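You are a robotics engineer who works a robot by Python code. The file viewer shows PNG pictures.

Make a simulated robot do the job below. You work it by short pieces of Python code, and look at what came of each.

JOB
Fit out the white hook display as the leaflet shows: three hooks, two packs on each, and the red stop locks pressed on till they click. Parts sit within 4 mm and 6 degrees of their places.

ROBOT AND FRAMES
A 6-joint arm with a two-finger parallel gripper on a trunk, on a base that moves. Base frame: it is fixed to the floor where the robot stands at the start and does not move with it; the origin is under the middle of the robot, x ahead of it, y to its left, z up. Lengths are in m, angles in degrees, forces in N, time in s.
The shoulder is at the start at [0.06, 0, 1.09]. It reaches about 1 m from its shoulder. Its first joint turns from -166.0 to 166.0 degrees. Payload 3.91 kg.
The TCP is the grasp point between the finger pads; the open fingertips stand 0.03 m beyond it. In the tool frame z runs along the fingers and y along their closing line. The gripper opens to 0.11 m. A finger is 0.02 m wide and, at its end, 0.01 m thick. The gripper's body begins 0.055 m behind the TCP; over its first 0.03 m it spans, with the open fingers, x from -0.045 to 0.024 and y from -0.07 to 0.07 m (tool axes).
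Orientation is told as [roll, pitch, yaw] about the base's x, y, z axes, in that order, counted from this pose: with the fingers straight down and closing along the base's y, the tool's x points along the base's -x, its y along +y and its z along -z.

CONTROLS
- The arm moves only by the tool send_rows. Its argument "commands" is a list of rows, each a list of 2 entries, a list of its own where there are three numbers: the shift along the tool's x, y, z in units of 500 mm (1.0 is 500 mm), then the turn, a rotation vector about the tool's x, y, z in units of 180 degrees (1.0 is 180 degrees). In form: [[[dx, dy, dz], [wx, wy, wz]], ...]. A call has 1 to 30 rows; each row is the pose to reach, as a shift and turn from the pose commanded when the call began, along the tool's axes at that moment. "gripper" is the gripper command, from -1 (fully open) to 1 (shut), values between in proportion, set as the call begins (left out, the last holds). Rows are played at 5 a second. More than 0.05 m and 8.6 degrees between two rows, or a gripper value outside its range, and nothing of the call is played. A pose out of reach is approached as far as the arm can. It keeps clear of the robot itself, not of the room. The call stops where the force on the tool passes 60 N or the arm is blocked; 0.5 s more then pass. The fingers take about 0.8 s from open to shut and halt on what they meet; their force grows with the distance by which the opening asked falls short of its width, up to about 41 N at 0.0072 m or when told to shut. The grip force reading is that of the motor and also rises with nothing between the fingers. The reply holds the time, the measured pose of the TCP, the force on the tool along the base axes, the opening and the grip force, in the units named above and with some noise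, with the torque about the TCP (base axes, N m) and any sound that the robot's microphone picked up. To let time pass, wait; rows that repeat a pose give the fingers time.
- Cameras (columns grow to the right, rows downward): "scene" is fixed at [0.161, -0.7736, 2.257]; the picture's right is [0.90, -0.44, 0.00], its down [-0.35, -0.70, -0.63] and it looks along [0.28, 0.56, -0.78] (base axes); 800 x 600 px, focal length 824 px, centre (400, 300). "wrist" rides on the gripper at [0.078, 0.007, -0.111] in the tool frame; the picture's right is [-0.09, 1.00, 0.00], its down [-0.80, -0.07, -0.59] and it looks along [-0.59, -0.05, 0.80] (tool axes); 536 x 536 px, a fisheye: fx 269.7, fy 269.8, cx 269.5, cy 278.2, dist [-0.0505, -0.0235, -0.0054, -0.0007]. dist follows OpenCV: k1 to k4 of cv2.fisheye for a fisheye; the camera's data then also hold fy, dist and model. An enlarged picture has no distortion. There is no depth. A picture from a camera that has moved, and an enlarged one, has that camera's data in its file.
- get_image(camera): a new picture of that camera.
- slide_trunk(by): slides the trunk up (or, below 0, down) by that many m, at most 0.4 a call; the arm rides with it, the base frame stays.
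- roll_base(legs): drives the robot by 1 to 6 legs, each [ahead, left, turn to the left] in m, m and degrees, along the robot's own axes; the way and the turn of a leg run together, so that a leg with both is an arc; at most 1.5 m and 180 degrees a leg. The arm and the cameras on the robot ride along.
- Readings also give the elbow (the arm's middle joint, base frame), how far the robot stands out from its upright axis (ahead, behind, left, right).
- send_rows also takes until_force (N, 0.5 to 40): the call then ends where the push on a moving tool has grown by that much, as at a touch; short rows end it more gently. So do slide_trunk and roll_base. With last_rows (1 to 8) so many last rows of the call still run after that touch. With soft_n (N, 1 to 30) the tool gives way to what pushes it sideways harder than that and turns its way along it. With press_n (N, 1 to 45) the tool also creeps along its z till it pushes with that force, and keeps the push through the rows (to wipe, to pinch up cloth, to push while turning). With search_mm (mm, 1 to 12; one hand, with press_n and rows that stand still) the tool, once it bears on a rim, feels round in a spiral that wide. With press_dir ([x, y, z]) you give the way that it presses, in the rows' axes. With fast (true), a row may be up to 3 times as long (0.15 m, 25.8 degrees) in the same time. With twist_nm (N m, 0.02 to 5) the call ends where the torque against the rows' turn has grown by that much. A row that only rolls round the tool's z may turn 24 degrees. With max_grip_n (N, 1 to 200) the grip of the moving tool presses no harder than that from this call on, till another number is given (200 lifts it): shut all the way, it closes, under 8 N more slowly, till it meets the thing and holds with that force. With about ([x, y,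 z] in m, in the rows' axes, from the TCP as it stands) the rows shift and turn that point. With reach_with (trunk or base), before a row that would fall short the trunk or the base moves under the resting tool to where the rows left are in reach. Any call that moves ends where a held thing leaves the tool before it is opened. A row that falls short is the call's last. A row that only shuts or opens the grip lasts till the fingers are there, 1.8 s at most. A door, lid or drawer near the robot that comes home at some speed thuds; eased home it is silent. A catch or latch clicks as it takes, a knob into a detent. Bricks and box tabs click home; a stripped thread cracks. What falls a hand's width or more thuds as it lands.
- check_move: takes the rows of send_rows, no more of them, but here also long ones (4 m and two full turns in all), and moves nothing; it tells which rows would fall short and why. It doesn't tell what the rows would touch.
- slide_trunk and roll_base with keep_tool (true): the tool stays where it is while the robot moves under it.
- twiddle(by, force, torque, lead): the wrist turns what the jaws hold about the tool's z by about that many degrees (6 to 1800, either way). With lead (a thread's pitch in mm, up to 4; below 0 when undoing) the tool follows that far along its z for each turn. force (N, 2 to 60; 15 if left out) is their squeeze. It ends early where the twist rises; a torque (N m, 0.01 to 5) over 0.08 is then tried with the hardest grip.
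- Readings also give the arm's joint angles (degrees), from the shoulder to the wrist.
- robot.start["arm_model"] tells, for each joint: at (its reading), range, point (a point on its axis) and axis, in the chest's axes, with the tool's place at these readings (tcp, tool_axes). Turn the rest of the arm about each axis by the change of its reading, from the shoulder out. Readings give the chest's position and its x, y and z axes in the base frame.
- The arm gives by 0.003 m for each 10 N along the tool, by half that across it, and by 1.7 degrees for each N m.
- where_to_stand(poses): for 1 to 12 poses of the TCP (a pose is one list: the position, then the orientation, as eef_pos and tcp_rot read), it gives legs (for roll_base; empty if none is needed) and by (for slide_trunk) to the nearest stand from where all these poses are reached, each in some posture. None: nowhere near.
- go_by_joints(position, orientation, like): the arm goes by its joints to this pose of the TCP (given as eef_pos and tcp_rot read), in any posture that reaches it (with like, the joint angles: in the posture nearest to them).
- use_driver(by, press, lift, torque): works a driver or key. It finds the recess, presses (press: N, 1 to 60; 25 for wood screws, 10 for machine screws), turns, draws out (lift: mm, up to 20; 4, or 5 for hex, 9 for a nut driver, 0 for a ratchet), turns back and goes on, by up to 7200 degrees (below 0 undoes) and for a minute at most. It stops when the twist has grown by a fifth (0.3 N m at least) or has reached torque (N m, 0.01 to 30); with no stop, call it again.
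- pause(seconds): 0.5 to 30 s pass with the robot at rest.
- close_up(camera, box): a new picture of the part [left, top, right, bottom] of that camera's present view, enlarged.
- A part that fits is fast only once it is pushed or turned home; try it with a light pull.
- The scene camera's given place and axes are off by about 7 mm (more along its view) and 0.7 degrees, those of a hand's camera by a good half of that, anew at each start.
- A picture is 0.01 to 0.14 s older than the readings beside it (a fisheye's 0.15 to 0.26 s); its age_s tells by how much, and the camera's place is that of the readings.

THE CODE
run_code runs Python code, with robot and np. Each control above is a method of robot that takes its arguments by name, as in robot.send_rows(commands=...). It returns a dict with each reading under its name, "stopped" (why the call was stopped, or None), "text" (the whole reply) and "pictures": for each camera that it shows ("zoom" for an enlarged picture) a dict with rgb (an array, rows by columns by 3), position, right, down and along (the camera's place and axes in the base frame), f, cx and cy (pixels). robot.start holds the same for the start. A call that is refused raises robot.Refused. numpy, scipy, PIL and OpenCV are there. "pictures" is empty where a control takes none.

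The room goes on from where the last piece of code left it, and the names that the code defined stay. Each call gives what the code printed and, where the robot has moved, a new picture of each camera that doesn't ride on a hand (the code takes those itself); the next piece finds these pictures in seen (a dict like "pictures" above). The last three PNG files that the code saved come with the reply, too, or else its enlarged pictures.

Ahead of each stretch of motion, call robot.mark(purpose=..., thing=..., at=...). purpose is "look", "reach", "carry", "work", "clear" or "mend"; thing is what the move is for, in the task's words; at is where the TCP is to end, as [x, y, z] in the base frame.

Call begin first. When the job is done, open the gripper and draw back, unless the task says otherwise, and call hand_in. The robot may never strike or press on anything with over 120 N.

Request:
begin()

```text
The code runs in /workdir/runs/start0.
time: 0.0
eef_pos: [0.0692, 0.3287, 1.2739]
tcp_rot: [0.0, 0.0, 0.0]
ft_force: [0.0, -0.8, -0.2]
ft_torque: [-0.03, -0.01, -0.01]
opening: 0.1099
finger_force: 0.1
joint angles: [-99.6, 1.4, 0.0, 87.3, 0.0, 91.3, 99.6]
elbow: [0.069, -0.041, 1.5213]
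trunk travel left (down, up): [-0.505, 0.035]
robot x, y, heading: [-0.0002, -0.0012, -0.1]
stands out: [0.28, 0.28, 0.399, 0.28]
chest position: [-0.0011, 0.0008, 1.0909]
chest axes: [[1.0, 0.0, 0.0005], [0.0, 1.0, -0.0006], [-0.0005, 0.0006, 1.0]]
at 0 s; pictures: scene
```

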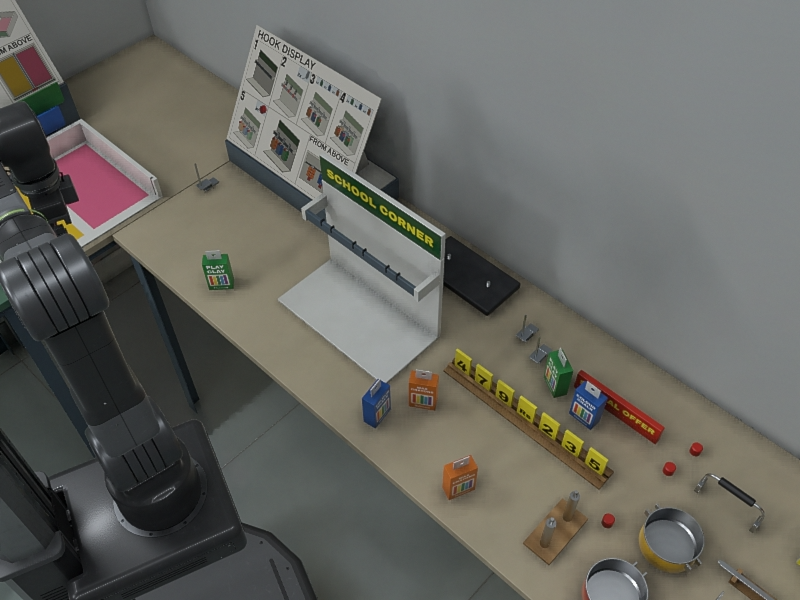

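```python
print(robot.start.keys())
print(robot.start['arm_model'])
from PIL import Image
import cv2
def sv(p,n):
    Image.fromarray(np.asarray(p['rgb']).astype(np.uint8)).save(n)
for k,p in robot.start['pictures'].items(): print(k,{a:b for a,b in p.items() if a!='rgb'})
r=robot.close_up(camera='scene',box=[215,15,395,205]); sv(r['pictures']['zoom'],'a.png');print(r['text'])
r=robot.close_up(camera='scene',box=[260,140,470,390]); sv(r['pictures']['zoom'],'b.png')
r=robot.get_image(camera='wrist'); sv(r['pictures']['wrist'],'c.png')
print({a:b for a,b in r['pictures']['wrist'].items() if a!='rgb'})
```

```text
dict_keys(['stopped', 'text', 'time', 'eef_pos', 'tcp_rot', 'ft_force', 'ft_torque', 'opening', 'finger_force', 'joint angles', 'elbow', 'trunk travel left (down, up)', 'robot x, y, heading', 'stands out', 'chest position', 'chest axes', 'pictures', 'arm_model'])
{'at': [-99.64, 1.45, 0.0, 87.3, 0.0, 91.25, 99.64], 'range': [[-164.0, 164.0], [-84.0, 118.0], [0.0, 0.0], [2.0, 152.0], [-164.0, 164.0], [-115.0, 115.0], [-172.0, 172.0]], 'point': [[0.0605, -0.0006, -0.1799], [0.0606, -0.0007, 0.0001], [0.0601, 0.0024, 0.129], [0.0674, -0.0395, 0.4312], [0.0479, 0.0751, 0.3838], [0.0711, 0.3273, 0.3893], [0.071, 0.3273, 0.3193]], 'axis': [[-0.0005, 0.0006, -1.0], [-0.9859, -0.1675, 0.0004], [0.0, 0.0, 0.0], [-0.9859, -0.1675, 0.0004], [-0.1674, 0.9856, 0.0226], [-0.9859, -0.1675, 0.0004], [-0.0005, 0.0007, -1.0]], 'slides': [False, False, False, False, False, False, False], 'tcp': [0.071, 0.3274, 0.1843], 'tool_axes': [[-1.0, 0.0, 0.0005], [0.0, 1.0, 0.0007], [-0.0005, 0.0007, -1.0]]}
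scene {'position': array([ 0.161 , -0.7736,  2.257 ]), 'right': array([ 0.8964, -0.4432,  0.    ]), 'down': array([-0.3456, -0.699 , -0.6261]), 'along': array([ 0.2775,  0.5613, -0.7797]), 'f': 824.2, 'cx': 400.0, 'cy': 300.0, 'age_s': 0.092}
wrist {'position': array([-0.0082,  0.3348,  1.3852]), 'right': array([ 0.0886,  0.996 , -0.003 ]), 'down': array([ 0.8013, -0.0695,  0.5942]), 'along': array([ 0.5916, -0.055 , -0.8043]), 'f': 269.7, 'cx': 269.5, 'cy': 278.2, 'fy': 269.8, 'dist': array([-0.0505, -0.0235, -0.0054, -0.0007]), 'model': 'fisheye', 'age_s': 0.161}
3.16 times; it has an f, cx and cy of its own
{'position': array([-0.0082,  0.3348,  1.3852]), 'right': array([ 0.0886,  0.996 , -0.003 ]), 'down': array([ 0.8013, -0.0695,  0.5942]), 'along': array([ 0.5916, -0.055 , -0.8043]), 'f': 269.7, 'cx': 269.5, 'cy': 278.2, 'fy': 269.8, 'dist': array([-0.0505, -0.0235, -0.0054, -0.0007]), 'model': 'fisheye', 'age_s': 0.161}
at 0 s; pictures: a.png, b.png, c.png
```

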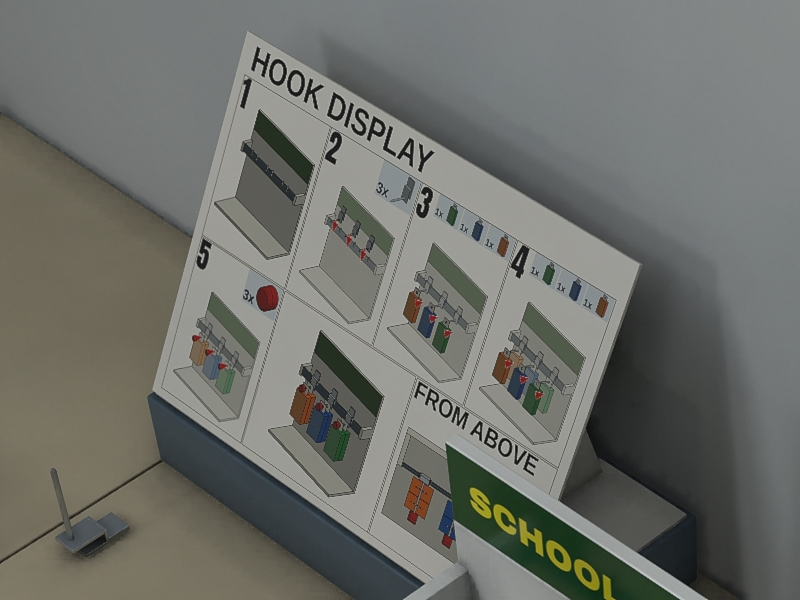

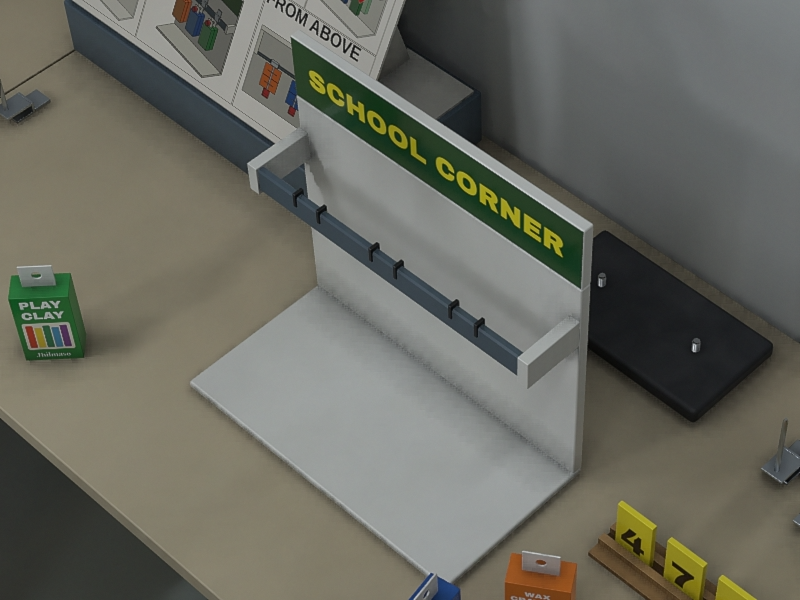

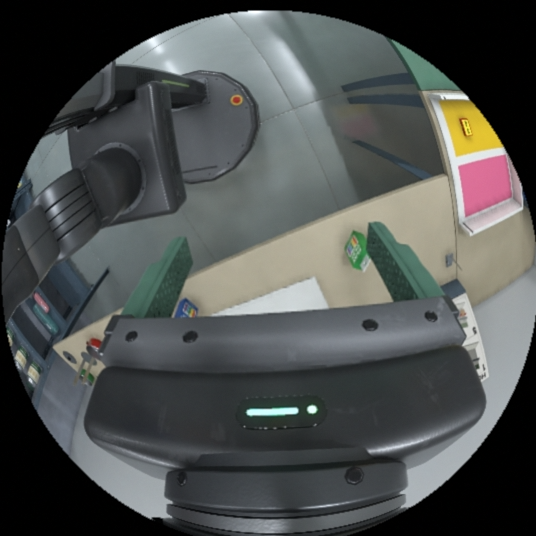

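```python
def zoom(box,n,cam='scene'):
    r=robot.close_up(camera=cam,box=box); p=r['pictures']['zoom']; sv(p,n); return p
p1=zoom([270,50,335,115],'a.png')
p2=zoom([230,90,310,180],'b.png')
p3=zoom([290,80,380,200],'c.png')
print({a:b for a,b in p1.items() if a!='rgb'})
```

```text
{'position': array([ 0.161 , -0.7736,  2.257 ]), 'right': array([ 0.8964, -0.4432,  0.    ]), 'down': array([-0.3456, -0.699 , -0.6261]), 'along': array([ 0.2775,  0.5613, -0.7797]), 'f': 7608.4, 'cx': 1300.0, 'cy': 2307.7, 'age_s': 0.092}
at 0 s; pictures: a.png, b.png, c.png
```

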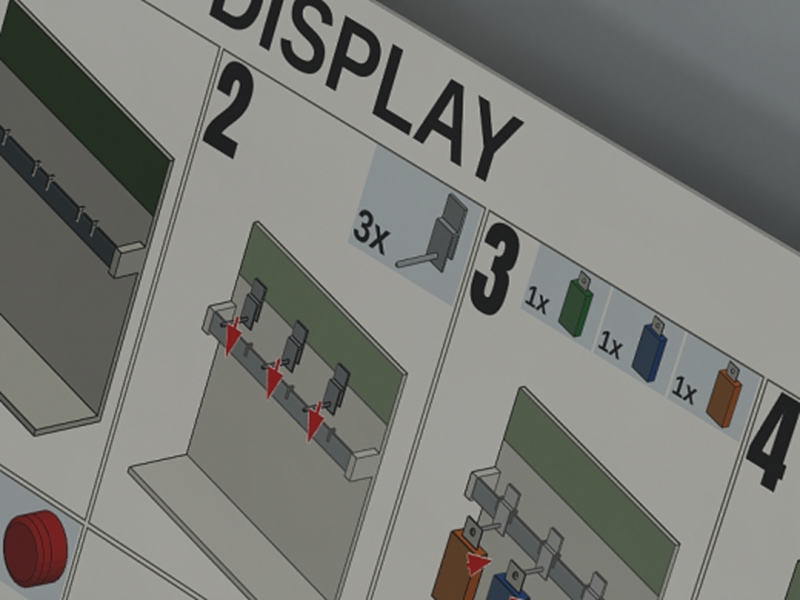

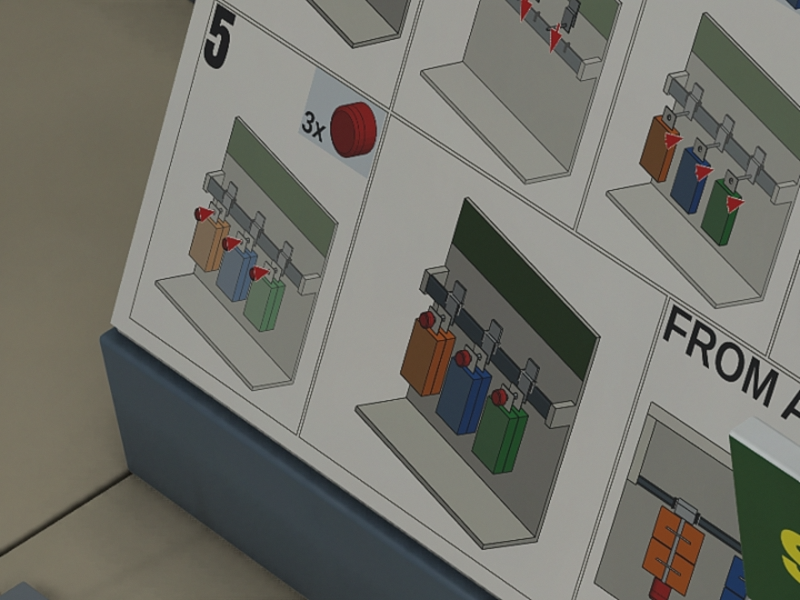

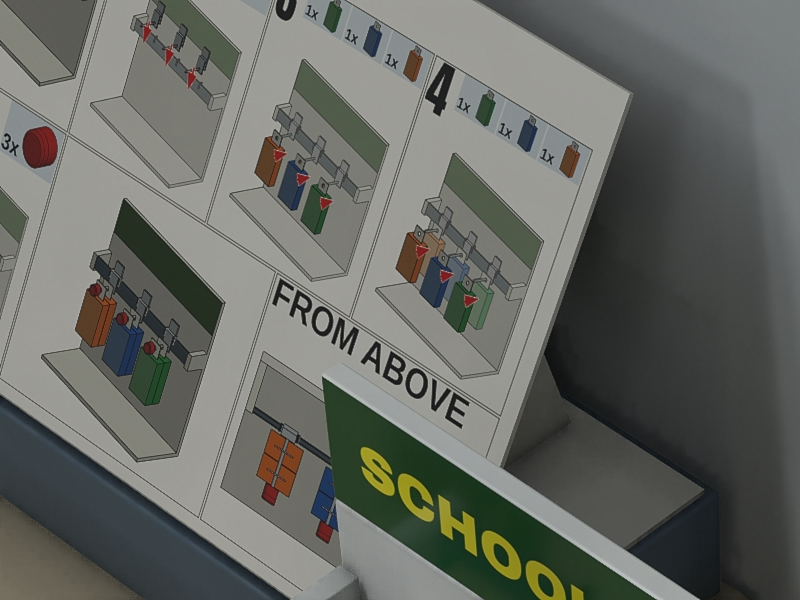

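```python
p1=zoom([170,150,250,210],'a.png')
p2=zoom([490,300,623,440],'b.png')
p3=zoom([590,430,723,540],'c.png')
```

```text
at 0 s; pictures: a.png, b.png, c.png
```

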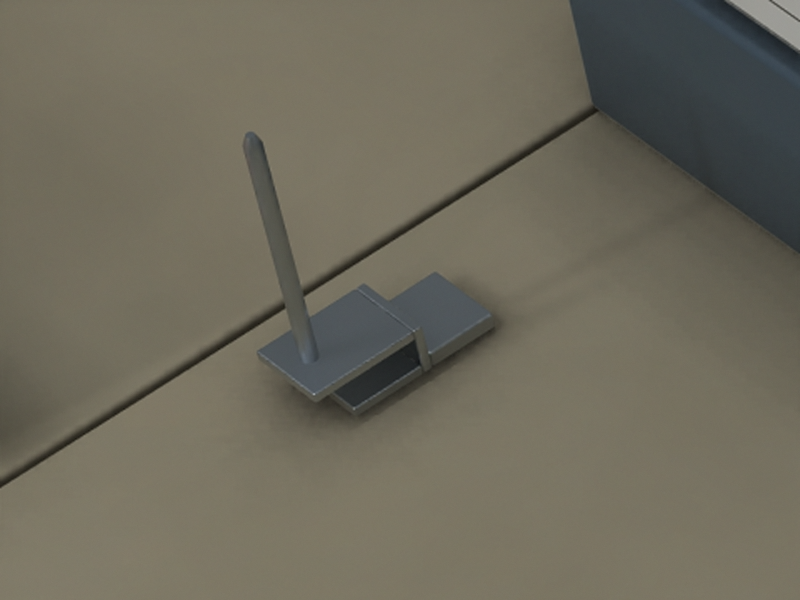

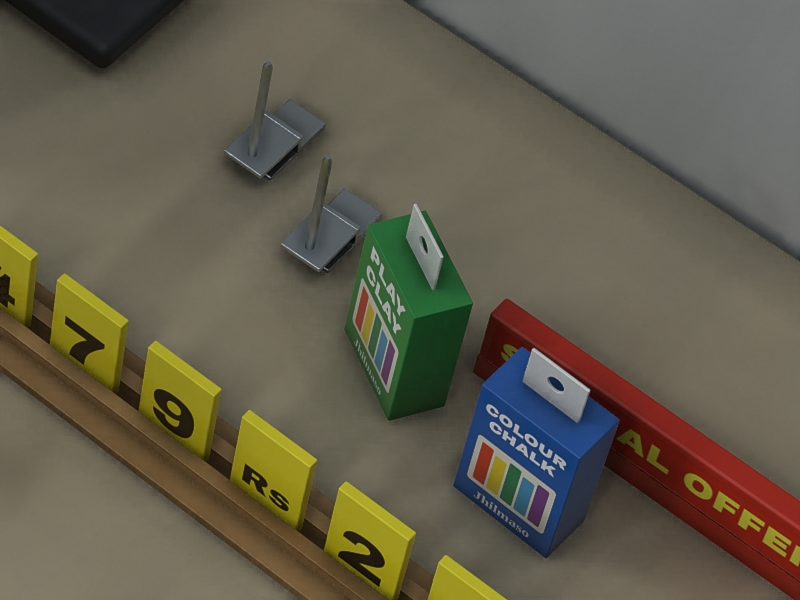

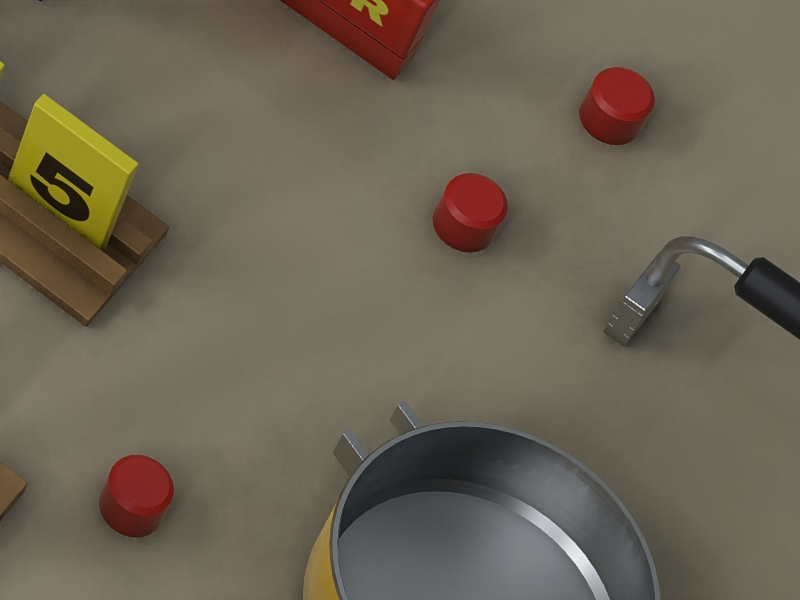

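```python
p1=zoom([345,355,455,440],'a.png')
p2=zoom([295,185,445,310],'b.png')
p3=zoom([410,440,510,515],'c.png')
```

```text
at 0 s; pictures: a.png, b.png, c.png
```

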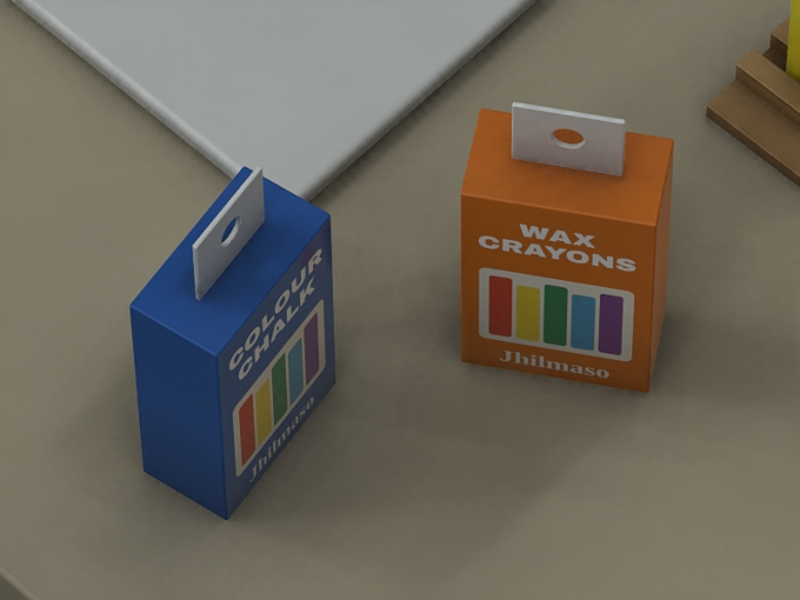

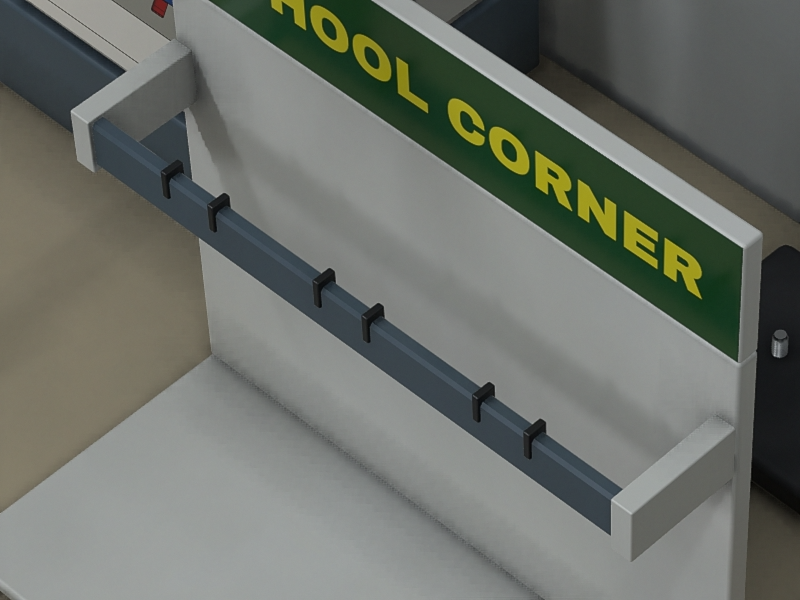

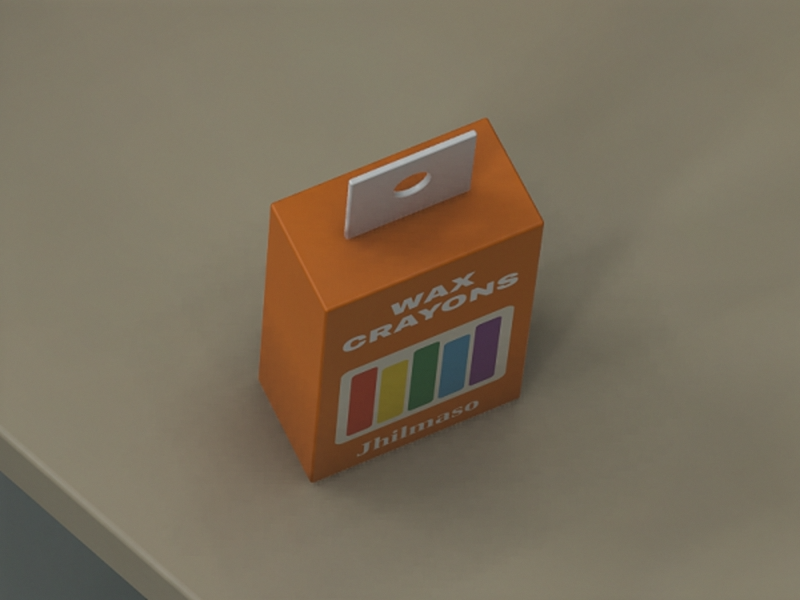

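```python
p1=zoom([290,145,340,200],'a.png')
p2=zoom([255,115,310,178],'b.png')
p3=zoom([180,235,260,300],'c.png')
```

```text
at 0 s; pictures: a.png, b.png, c.png
```

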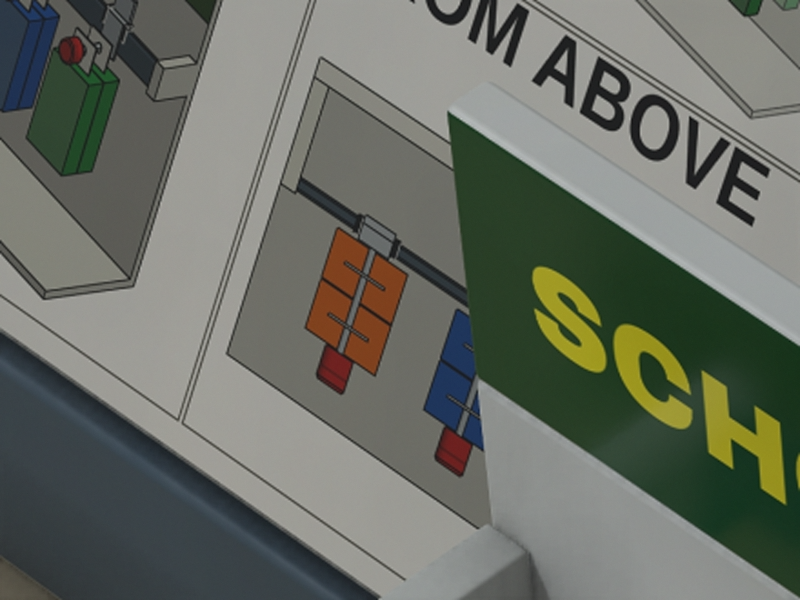

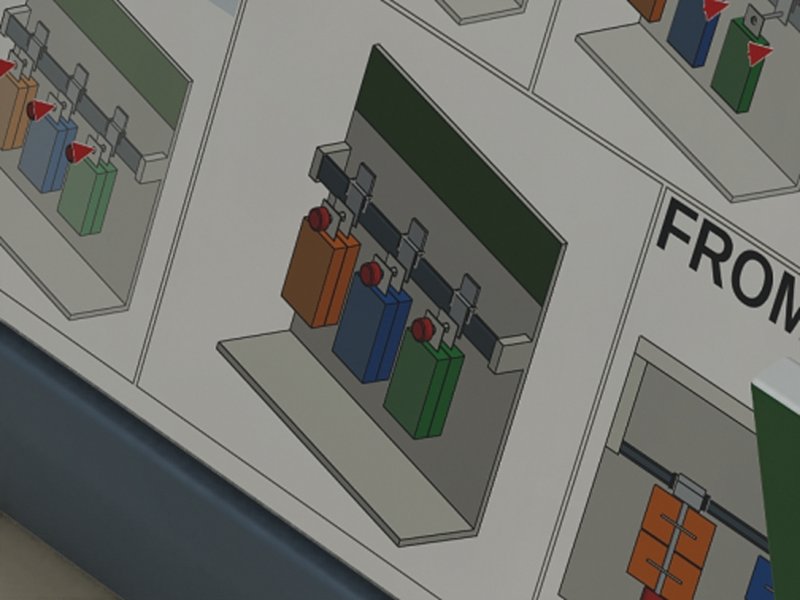

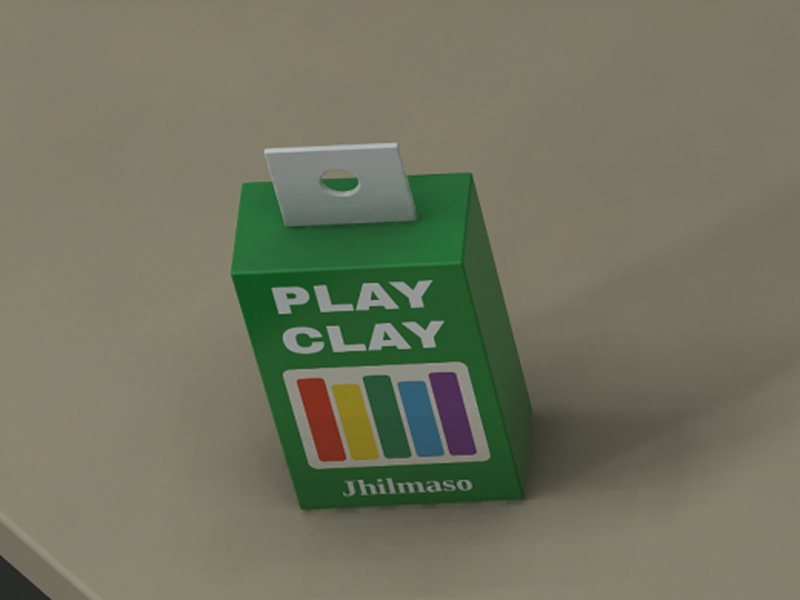

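```python
from scipy.spatial.transform import Rotation as Rot
np.set_printoptions(precision=4,suppress=True,linewidth=150)
def ray(p,u,v):
    if p.get('model')=='fisheye':
        K=np.array([[p['f'],0,p['cx']],[0,p['fy'],p['cy']],[0,0,1]])
        x,y=cv2.fisheye.undistortPoints(np.array([[[u,v]]],float),K,np.array(p['dist']))[0,0]
    else:
        x=(u-p['cx'])/p['f']; y=(v-p['cy'])/p.get('fy',p['f'])
    d=np.array(p['right'])*x+np.array(p['down'])*y+np.array(p['along'])
    return np.array(p['position'],float),d/np.linalg.norm(d)
def onz(p,u,v,z):
    o,d=ray(p,u,v); return o+d*(z-o[2])/d[2]
def proj(p,X):
    X=np.array(X,float)-p['position']
    c=np.array([X@p['right'],X@p['down'],X@p['along']])
    if p.get('model')=='fisheye':
        r=np.hypot(c[0],c[1]); th=np.arctan2(r,c[2]); k=p['dist']
        td=th*(1+k[0]*th**2+k[1]*th**4+k[2]*th**6+k[3]*th**8)
        return np.array([p['cx']+p['f']*td*c[0]/r,p['cy']+p['fy']*td*c[1]/r])
    return np.array([p['cx']+p['f']*c[0]/c[2],p['cy']+p.get('fy',p['f'])*c[1]/c[2]])
def tri(*rs):
    A=np.zeros((3,3));b=np.zeros(3)
    for o,d in rs:
        M=np.eye(3)-np.outer(d,d);A+=M;b+=M@o
    X=np.linalg.solve(A,b)
    return X,[np.linalg.norm(np.cross(X-o,d)) for o,d in rs]
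S0=robot.start['pictures']['scene']
sg=p3
w1=zoom([320,210,410,300],'a.png','wrist')
w2=zoom([400,150,490,290],'b.png','wrist')
w3=zoom([160,250,340,330],'c.png','wrist')
print({a:b for a,b in w1.items() if a!='rgb'},w1['rgb'].shape)
```

```text
{'position': array([-0.0082,  0.3348,  1.3852]), 'right': array([ 0.0886,  0.996 , -0.003 ]), 'down': array([ 0.8013, -0.0695,  0.5942]), 'along': array([ 0.5916, -0.055 , -0.8043]), 'f': 1293.8, 'cx': -246.1, 'cy': 398.5, 'age_s': 0.161} (536, 536, 3)
at 0 s; pictures: a.png, b.png, c.png
```

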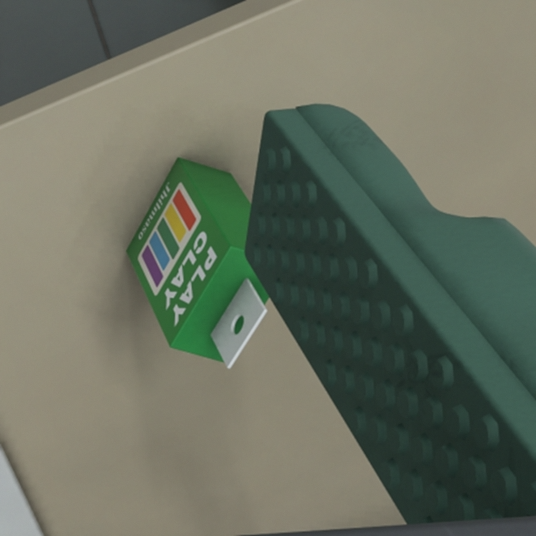

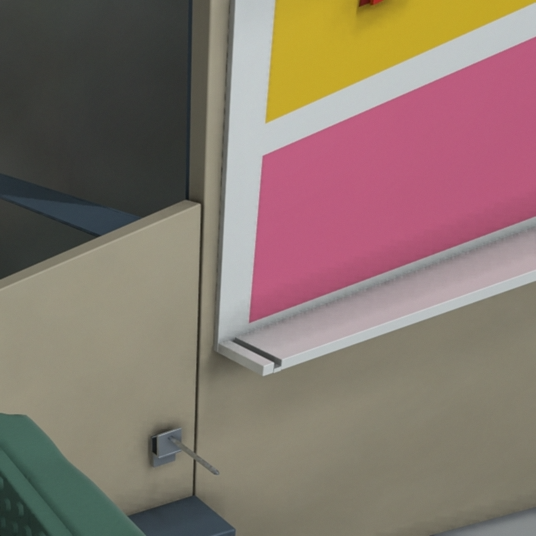

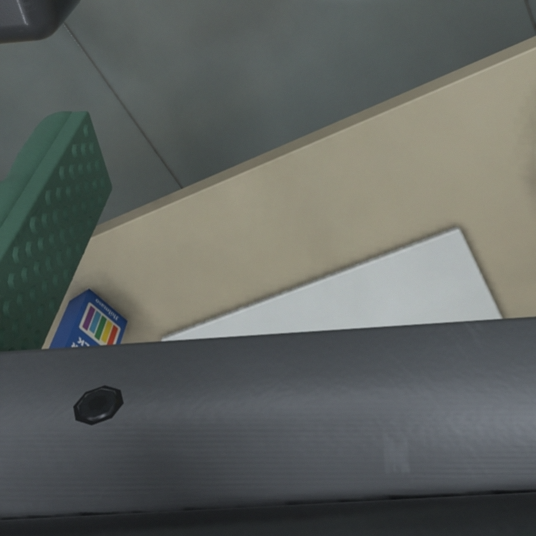

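```python
sh=zoom([170,150,250,210],'a.png')
sd=zoom([260,140,470,390],'b.png')
st=zoom([90,200,170,260],'c.png')
for n,a,b in [('g bl',ray(sg,301,509),ray(w1,178,157)),('g br',ray(sg,523,498),ray(w1,127,251)),('g tl',ray(sg,232,274),ray(w1,231,247)),('g tr',ray(sg,462,264),ray(w1,170,346)),
  ('tab l',ray(sg,265,151),ray(w1,266,309)),('tab r',ray(sg,398,145),ray(w1,229,367)),('hole',ray(sg,340,183),ray(w1,238,324)),
  ('tip',ray(sh,252,134),ray(w2,218,473)),('base corner',ray(sd,191,383),ray(w3,459,228)),('leaf',ray(sh,596,108),ray(w2,194,496))]:
    print(n,*tri(a,b))
```

```text
g bl [0.306  0.5243 0.7691] [np.float64(0.00271885186488672), np.float64(0.002718851864886801)]
g br [0.3577 0.5011 0.772 ] [np.float64(0.0034941340956478094), np.float64(0.0034941340956478285)]
g tl [0.3057 0.5238 0.8616] [np.float64(0.003676358189881923), np.float64(0.0036763581898818613)]
g tr [0.3569 0.5002 0.8641] [np.float64(0.004073326816096648), np.float64(0.004073326816096593)]
tab l [0.3223 0.5329 0.8897] [np.float64(0.004024472322268106), np.float64(0.004024472322268057)]
tab r [0.3517 0.5195 0.8912] [np.float64(0.004382841479478343), np.float64(0.004382841479478155)]
hole [0.3368 0.5255 0.8785] [np.float64(0.004230786610810028), np.float64(0.004230786610810014)]
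tip [0.3954 0.8705 0.8562] [np.float64(0.008334346124425724), np.float64(0.008334346124425305)]
base corner [0.4385 0.4185 0.7809] [np.float64(0.004090715458534579), np.float64(0.004090715458534896)]
leaf [0.4963 0.9425 0.7701] [np.float64(0.010053193689789684), np.float64(0.010053193689789663)]
at 0 s; pictures: a.png, b.png, c.png
```

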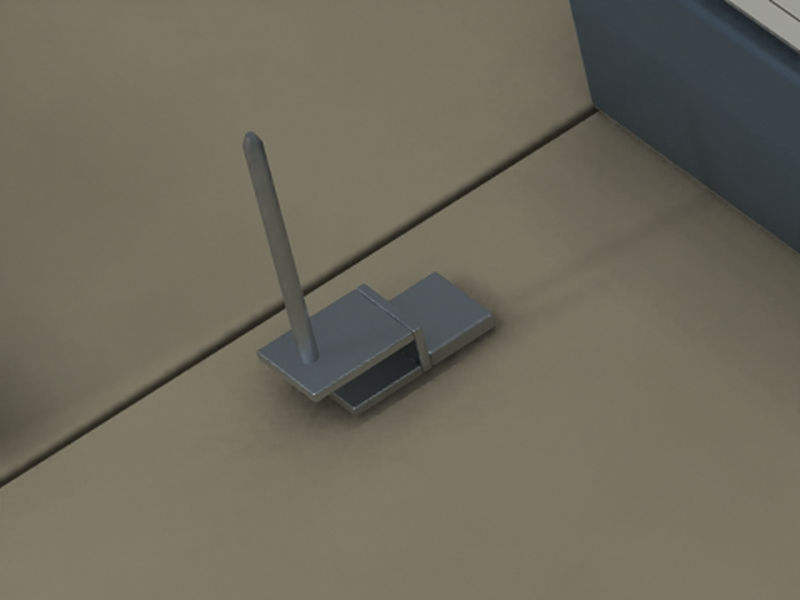

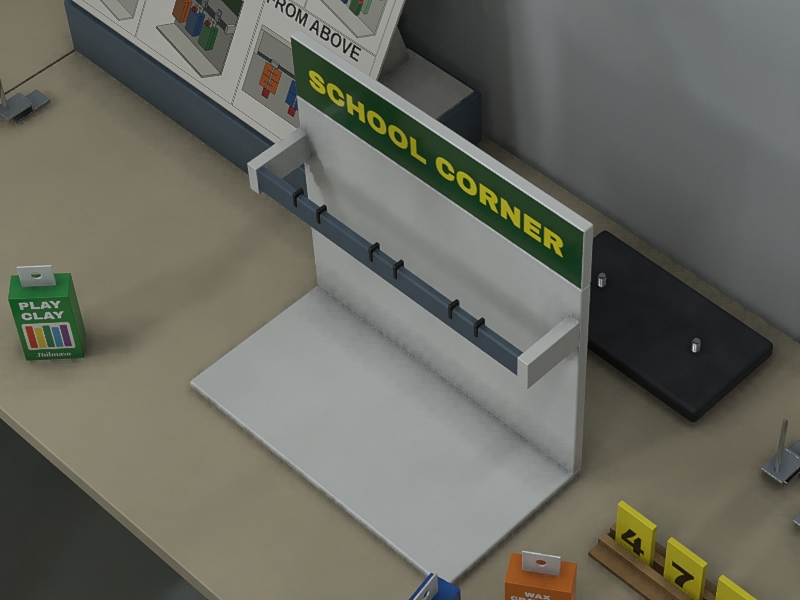

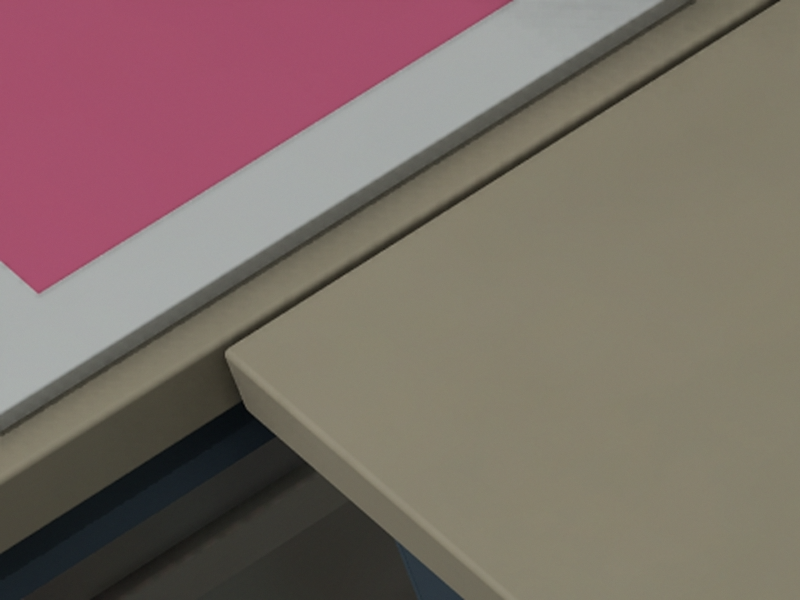

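```python
ZT=0.77
print('table corner',onz(st,228,350,ZT),tri(ray(st,228,350),ray(w2,200,205)))
print('table edge',onz(S0,530,594,ZT),onz(S0,330,423,ZT))
print('table back',onz(S0,800,471,ZT),onz(S0,560,300,ZT))
for n,u,v in [('FL',191,383),('BL',318,286),('BR',575,472),('FR',452,585)]:
    print(n,onz(sd,u,v,ZT+0.006))
for n,u,v in [('hook1',207,184),('hook2',527,332),('hook3',538,355),('lock1',608,523),('lock2',668,471),('lock3',695,451),('blueA',377,420),('orA',423,405),('orB',459,494),('grB',556,389),('blueB',584,422),('grA',220,286),
   ('pricetrack1',443,370),('pricetrack2',598,489),('pricetrack3',613,472),('red1',573,386),('red2',655,444),('pegboard',555,530),('pot1',668,545),('pot2',615,592),('handle',700,492),('leaf1',230,161),('leaf2',300,210),('black1',488,315),('black2',521,286)]:
    print(n,onz(S0,u,v,ZT))
```

```text
table corner [0.1455 0.7959 0.77  ] (array([0.1468, 0.8409, 0.7303]), [np.float64(0.002684770827232351), np.float64(0.002684770827232135)])
table edge [ 0.5992 -0.4148  0.77  ] [0.4161 0.0688 0.77  ]
table back [ 1.2086 -0.4447  0.77  ] [1.0221 0.1328 0.77  ]
FL [0.4364 0.4184 0.776 ]
BL [0.595  0.4788 0.776 ]
BR [0.7173 0.1614 0.776 ]
FR [0.5612 0.1    0.776 ]
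hook1 [0.4109 0.868  0.77  ]
hook2 [0.9049 0.088  0.77  ]
hook3 [0.8933 0.0237 0.77  ]
lock1 [ 0.8037 -0.3657  0.77  ]
lock2 [ 0.9739 -0.3287  0.77  ]
lock3 [ 1.0505 -0.3171  0.77  ]
blueA [0.5062 0.0322 0.77  ]
orA [0.6082 0.0221 0.77  ]
orB [ 0.5785 -0.1881  0.77  ]
grB [ 0.8803 -0.0682  0.77  ]
blueB [ 0.8879 -0.1619  0.77  ]
grA [0.3304 0.5218 0.77  ]
pricetrack1 [0.6875 0.0813 0.77  ]
pricetrack2 [ 0.8271 -0.2992  0.77  ]
pricetrack3 [ 0.8749 -0.2821  0.77  ]
red1 [ 0.917  -0.0779  0.77  ]
red2 [ 0.988  -0.2684  0.77  ]
pegboard [ 0.7057 -0.3329  0.77  ]
pot1 [ 0.8788 -0.4512  0.77  ]
pot2 [ 0.7384 -0.4796  0.77  ]
handle [ 1.0017 -0.3926  0.77  ]
leaf1 [0.4939 0.9262 0.77  ]
leaf2 [0.5926 0.6717 0.77  ]
black1 [0.8507 0.1686 0.77  ]
black2 [0.9634 0.2088 0.77  ]
at 0 s; pictures: none, as the robot has not moved
```

```python
from scipy.optimize import least_squares
YD=21.0
RD=Rot.from_euler('z',YD,degrees=True).as_matrix()
toD=lambda p:RD.T@np.array(p,float)
frD=lambda p:RD@np.array(p,float)
def vert(p,uvb,uvt,z0):
    b=onz(p,*uvb,z0); X,e=tri((b,np.array([0,0,1.])),ray(p,*uvt)); return X[2]-z0,e[0]
print('hook h',vert(sh,(432,368),(421,327),ZT),'tab',vert(sh,(496,327),(494,315),ZT),'backplate',vert(sh,(356,417),(354,409),ZT))
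h=0.0155
for n,u,v,z in [('A',257,353,h),('B',316,396,h),('C',421,327,h),('D',363,285,h),('prong',309,357,h),('t1',436,272,.005),('t2',494,315,.005),('t3',431,355,.005),('bp',356,417,0)]:
    print(n,toD(onz(sh,u,v,ZT+z)))
print('prong',vert(sh,(309,357),(251,131),ZT+h))
sr=zoom([295,185,445,310],'b.png')
sr1=zoom([298,190,368,260],'a.png')
sr2=zoom([375,245,450,310],'c.png')
```

```text
hook h (np.float64(0.014541884364278168), np.float64(0.00013811630864720865)) tab (np.float64(0.00419458239492454), np.float64(9.73413612767551e-05)) backplate (np.float64(0.0028359094610979074), np.float64(2.3922492852068125e-06))
A [0.6633 0.6656 0.7855]
B [0.6635 0.6418 0.7855]
C [0.6981 0.6421 0.7855]
D [0.698  0.6655 0.7855]
prong [0.6714 0.6545 0.7855]
t1 [0.72   0.6657 0.775 ]
t2 [0.7198 0.6418 0.775 ]
t3 [0.6991 0.6421 0.775 ]
bp [0.6739 0.643  0.77  ]
prong (np.float64(0.07706320357874319), np.float64(2.697842445802477e-06))
at 0 s; pictures: b.png, a.png, c.png
```

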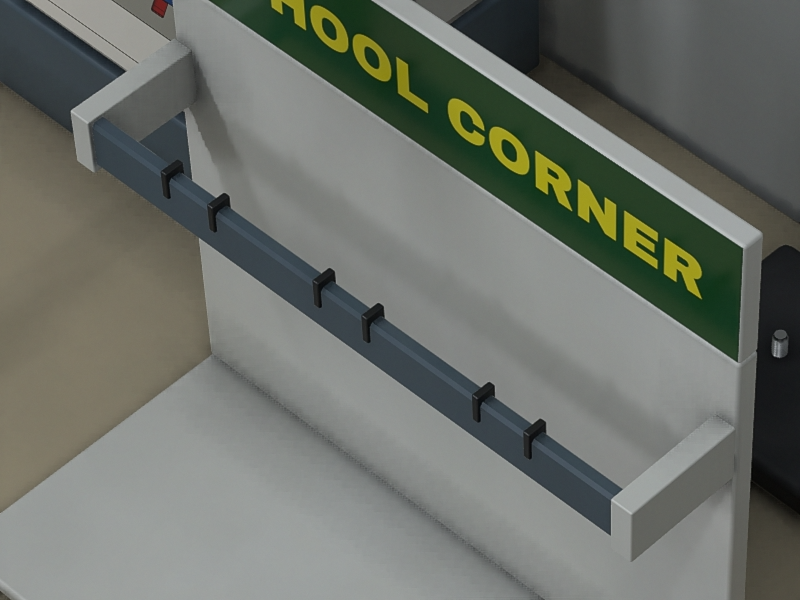

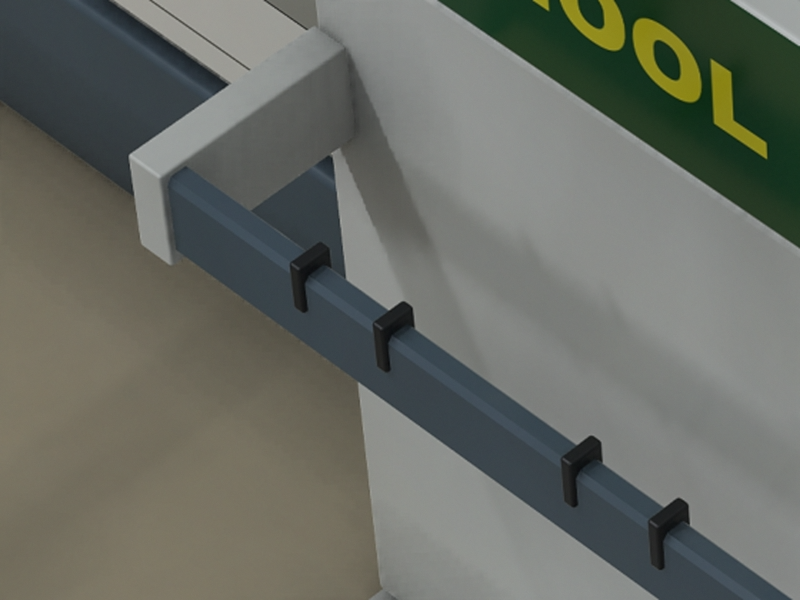

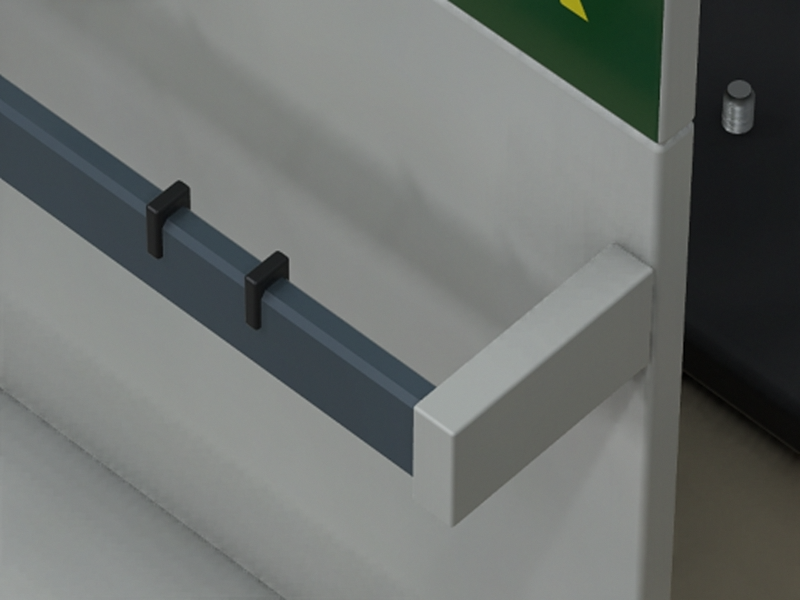

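```python
def onplane(p,u,v,axis,val):
    o,d=ray(p,u,v); o=toD(o); d=toD(d); return o+d*(val-o[axis])/d[axis]
print(toD(onz(sr1,382,590,ZT+0.006)),toD(onz(sd,575,472,ZT+0.006)))
XW=0.7273
for n,p,u,v in [('L top out',sr1,316,27),('L top in',sr1,348,50),('L bot in',sr1,355,137),('R top in',sr2,615,243),('R top out',sr2,653,271),('R bot out',sr2,650,362),('header bot R',sr2,658,143),('header top R',sr,745,249)]:
    print(n,onplane(p,u,v,0,XW))
zt=onplane(sr2,653,271,0,XW)[2]
for n,p,u,v in [('L front out',sr1,129,155),('L front in',sr1,161,179),('R front in',sr2,415,405),('R front out',sr2,454,435)]:
    print(n,onplane(p,u,v,2,zt))
for n,p,u,v in [('rib1',sr1,309,255),('rib2',sr1,393,315),('rib3',sr1,581,450),('rib4',sr1,668,512),('rib5',sr2,168,195),('rib6',sr2,267,266)]:
    print(n,onplane(p,u,v,2,zt+0.002))
# leaflet rectification
sl=zoom([215,15,395,205],'a.png')
sl2=zoom([290,145,340,200],'a.png')
# leaflet plane from its edges
bl=onplane(sl,153,392,0,toD([0.4939,0.9262,0])[0]+0.003)
tl=onplane(sl,248,32,1,bl[1]); print(bl,tl)
up=(tl-bl)/np.linalg.norm(tl-bl); rt=np.array([0,-1.,0])
def rect(p,o,ax,ay,w,h,s):
    src=np.float32([proj(p,frD(o+ax*a+ay*b))-0.5 for a,b in [(0,0),(w,0),(w,h),(0,h)]]); dst=np.float32([(0,0),(w*s,0),(w*s,h*s),(0,h*s)])
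    return cv2.warpPerspective(np.asarray(p['rgb']).astype(np.uint8),cv2.getPerspectiveTransform(src,dst),(int(w*s),int(h*s)),flags=cv2.INTER_CUBIC)
o,d=ray(sl2,310,40);o=toD(o);d=toD(d);n=np.cross(up,rt);o0=o+d*((bl-o)@n)/(d@n)
Image.fromarray(rect(sl2,o0,rt,-up,0.08,0.09,10000)).save('a.png')
```

```text
[0.7279 0.2344 0.776 ] [ 0.7275 -0.1064  0.776 ]
L top out [0.7273 0.2379 0.991 ]
L top in [0.7273 0.2262 0.9906]
L bot in [0.7273 0.2267 0.9591]
R top in [ 0.7273 -0.0909  0.9865]
R top out [ 0.7273 -0.102   0.9859]
R bot out [ 0.7273 -0.1027  0.9552]
header bot R [ 0.7273 -0.1013  1.0277]
header top R [ 0.7273 -0.1015  1.0964]
L front out [0.6664 0.2434 0.9859]
L front in [0.666  0.2312 0.9859]
R front in [ 0.6635 -0.0892  0.9859]
R front out [ 0.663  -0.101   0.9859]
rib1 [0.6715 0.1829 0.9879]
rib2 [0.6713 0.1527 0.9879]
rib3 [0.6705 0.0863 0.9879]
rib4 [0.6703 0.0565 0.9879]
rib5 [ 0.6699 -0.0097  0.9879]
rib6 [ 0.6696 -0.0398  0.9879]
[0.796  0.6858 0.8444] [0.9466 0.6858 1.1084]
at 0 s; pictures: a.png
```

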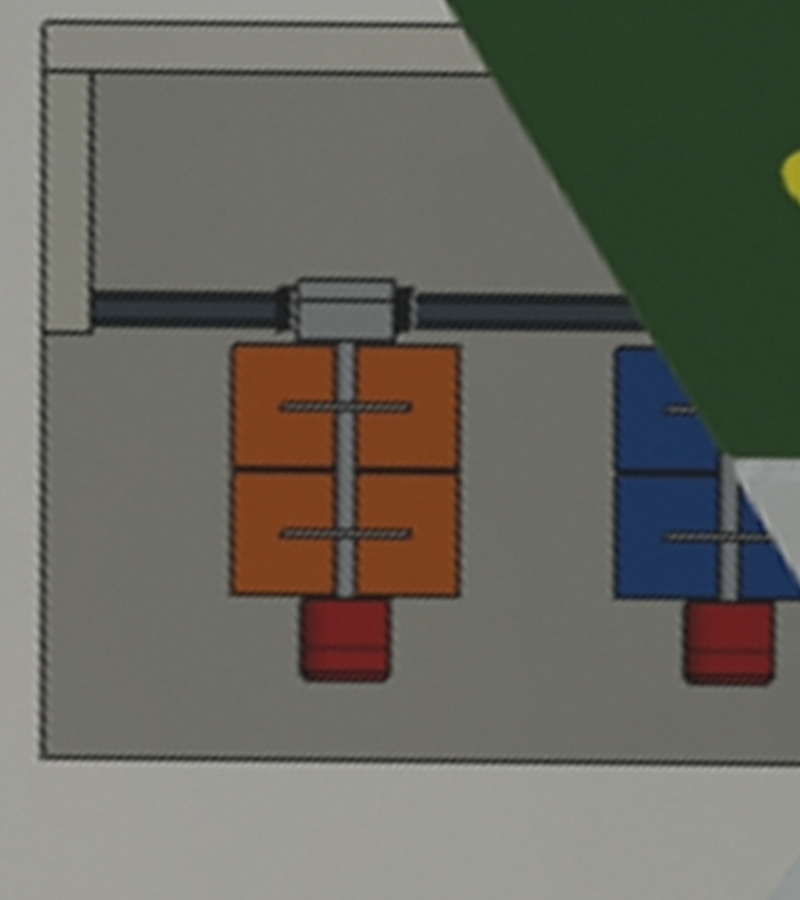

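```python
AM=robot.start['arm_model']
q_at=np.array(AM['at']); QR=np.array(AM['range']); PT=np.array(AM['point']); AX=np.array(AM['axis'])
IDX=[0,1,3,4,5,6]
R0=np.diag([-1.,1,-1])
def rod(a,t):
    a=a/np.linalg.norm(a);K=np.array([[0,-a[2],a[1]],[a[2],0,-a[0]],[-a[1],a[0],0]]);return np.eye(3)+np.sin(t)*K+(1-np.cos(t))*K@K
def fk(q,chest,full=False):
    R=chest[1].copy();t=chest[0].copy();pts=[];axs=[]
    for i in IDX:
        pts.append(R@PT[i]+t);axs.append(R@AX[i])
        Ri=rod(AX[i],np.radians(q[i]-q_at[i])); t=t+R@(PT[i]-Ri@PT[i]); R=R@Ri
    p=R@np.array(AM['tcp'])+t; Rt=R@np.array(AM['tool_axes']).T
    return (p,Rt,pts,axs) if full else (p,Rt)
def ik(p,R,chest,q0,it=60):
    q=np.array(q0,float).copy()
    for k in range(it):
        pc,Rc,pts,axs=fk(q,chest,True)
        e=np.r_[p-pc,0.3*Rot.from_matrix(R@Rc.T).as_rotvec()]
        if np.linalg.norm(e)<1e-5:break
        J=np.array([np.r_[np.cross(a,pc-o),0.3*a] for o,a in zip(pts,axs)]).T
        dq=np.degrees(np.linalg.solve(J.T@J+1e-4*np.eye(6),J.T@e)); dq*=min(1,15/np.abs(dq).max())
        q[IDX]+=dq; q=np.clip(q,QR[:,0],QR[:,1])
    return q,np.linalg.norm(e)
def RT(yaw=0,pitch=0,roll=0):
    return Rot.from_euler('xyz',[roll,pitch,yaw],degrees=True).as_matrix()@R0
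def chestD(x,y,h,z=1.091): return (np.array([x,y,z]),Rot.from_euler('z',h,degrees=True).as_matrix())
za=zoom([345,355,455,440],'a.png'); zb=zoom([410,440,510,515],'a.png'); zc=zoom([490,300,623,440],'a.png'); zd=zoom([590,430,723,540],'a.png')
import os; os.remove('a.png')
packs={}
for n,p,cs in [('blA',za,[(131,305),(219,355),(331,215),(245,167)]),('orA',za,[(461,193),(656,225),(673,140),(481,109)]),('orB',zb,[(326,311),(543,222),(487,118),(272,205)]),
               ('grB',zc,[(370,224),(414,317),(473,303),(427,210)]),('blB',zc,[(483,383),(578,455),(619,419),(523,347)]),('grA',sg,[(232,274),(462,264),(471,173),(243,183)])]:
    P=np.array([onplane(p,u,v,2,0.861) for u,v in cs]); e1=(P[1]-P[0]+P[2]-P[3])/2; e2=(P[3]-P[0]+P[2]-P[1])/2
    if np.linalg.norm(e1)<np.linalg.norm(e2): e1,e2=e2,e1
    a=(np.degrees(np.arctan2(e1[1],e1[0]))+90+70)%180-70
    packs[n]=(P.mean(0),a); print(n,P.mean(0),a,np.linalg.norm(e1),np.linalg.norm(e2))
print('h',vert(za,(649,391),(656,225),ZT),vert(zb,(314,482),(326,311),ZT))
for n,u,v in [('h2',253,155),('h3',310,248),('h2a',224,151),('h2b',261,178),('h2c',301,138),('h3a',281,244),('h3b',319,272),('h3c',359,230)]: print(n,onplane(zc,u,v,2,ZT+.0146))
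for n,u,v in [('l1',140,485),('l2',475,201),('l3',622,94)]: print(n,onplane(zd,u,v,2,ZT+.019))
print('card',vert(zc,(117,393),(128,320),ZT+.012),onplane(zc,117,393,2,ZT+.012),'red',vert(zc,(474,372),(491,316),ZT),onplane(zc,474,372,2,ZT))
print(fk([0,0,0,0,0,0,0],chestD(0,0,0),True)[:3])
```

```text
blA [ 0.4923 -0.144   0.861 ] 98.77125353663118 0.055696729381666275 0.029727914189872084
orA [ 0.5801 -0.1929  0.861 ] 31.67866959711091 0.05614834435837156 0.029355207963104157
orB [ 0.4806 -0.3743  0.861 ] 66.45727552250787 0.056274657279137615 0.029441110554805992
grB [ 0.8027 -0.3722  0.861 ] -31.811597453488844 0.05585224648059352 0.029847108665093776
blB [ 0.7803 -0.462   0.861 ] -2.805849120391926 0.05512378849116857 0.029259484564698287
grA [0.5001 0.3684 0.861 ] 46.05704741311894 0.055753683234984634 0.029837073917231702
h (np.float64(0.09019065833470952), np.float64(0.0005112578682903811)) (np.float64(0.09019046297667022), np.float64(0.0007151204926319764))
h2 [ 0.8501 -0.2465  0.7846]
h3 [ 0.8231 -0.3033  0.7846]
h2a [ 0.842  -0.2339  0.7846]
h2b [ 0.8412 -0.2585  0.7846]
h2c [ 0.8757 -0.2582  0.7846]
h3a [ 0.8151 -0.291   0.7846]
h3b [ 0.8144 -0.3154  0.7846]
h3c [ 0.8489 -0.3149  0.7846]
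l1 [ 0.6176 -0.628   0.789 ]
l2 [ 0.7905 -0.6559  0.789 ]
l3 [ 0.8648 -0.6727  0.789 ]
card (np.float64(0.06452230535061387), np.float64(0.0001357787279530573)) [ 0.6908 -0.2848  0.782 ] red (np.float64(0.05012223850432174), np.float64(1.8214989012195493e-05)) [ 0.8276 -0.4037  0.77  ]
(array([ 0.061 , -0.0664,  2.086 ]), array([[ 1.    , -0.0001,  0.0004],
       [ 0.0001,  1.    , -0.0006],
       [-0.0004,  0.0006,  1.    ]]), [array([ 0.0605, -0.0006,  0.9111]), array([ 0.0606, -0.0007,  1.0911]), array([ 0.0108, -0.001 ,  1.5211]), array([ 0.0609, -0.0011,  1.6363]), array([ 0.061 , -0.0663,  1.881 ]), array([ 0.061 , -0.0663,  1.951 ])])
at 0 s; pictures: 029_zoom.png, 030_zoom.png, 031_zoom.png
```

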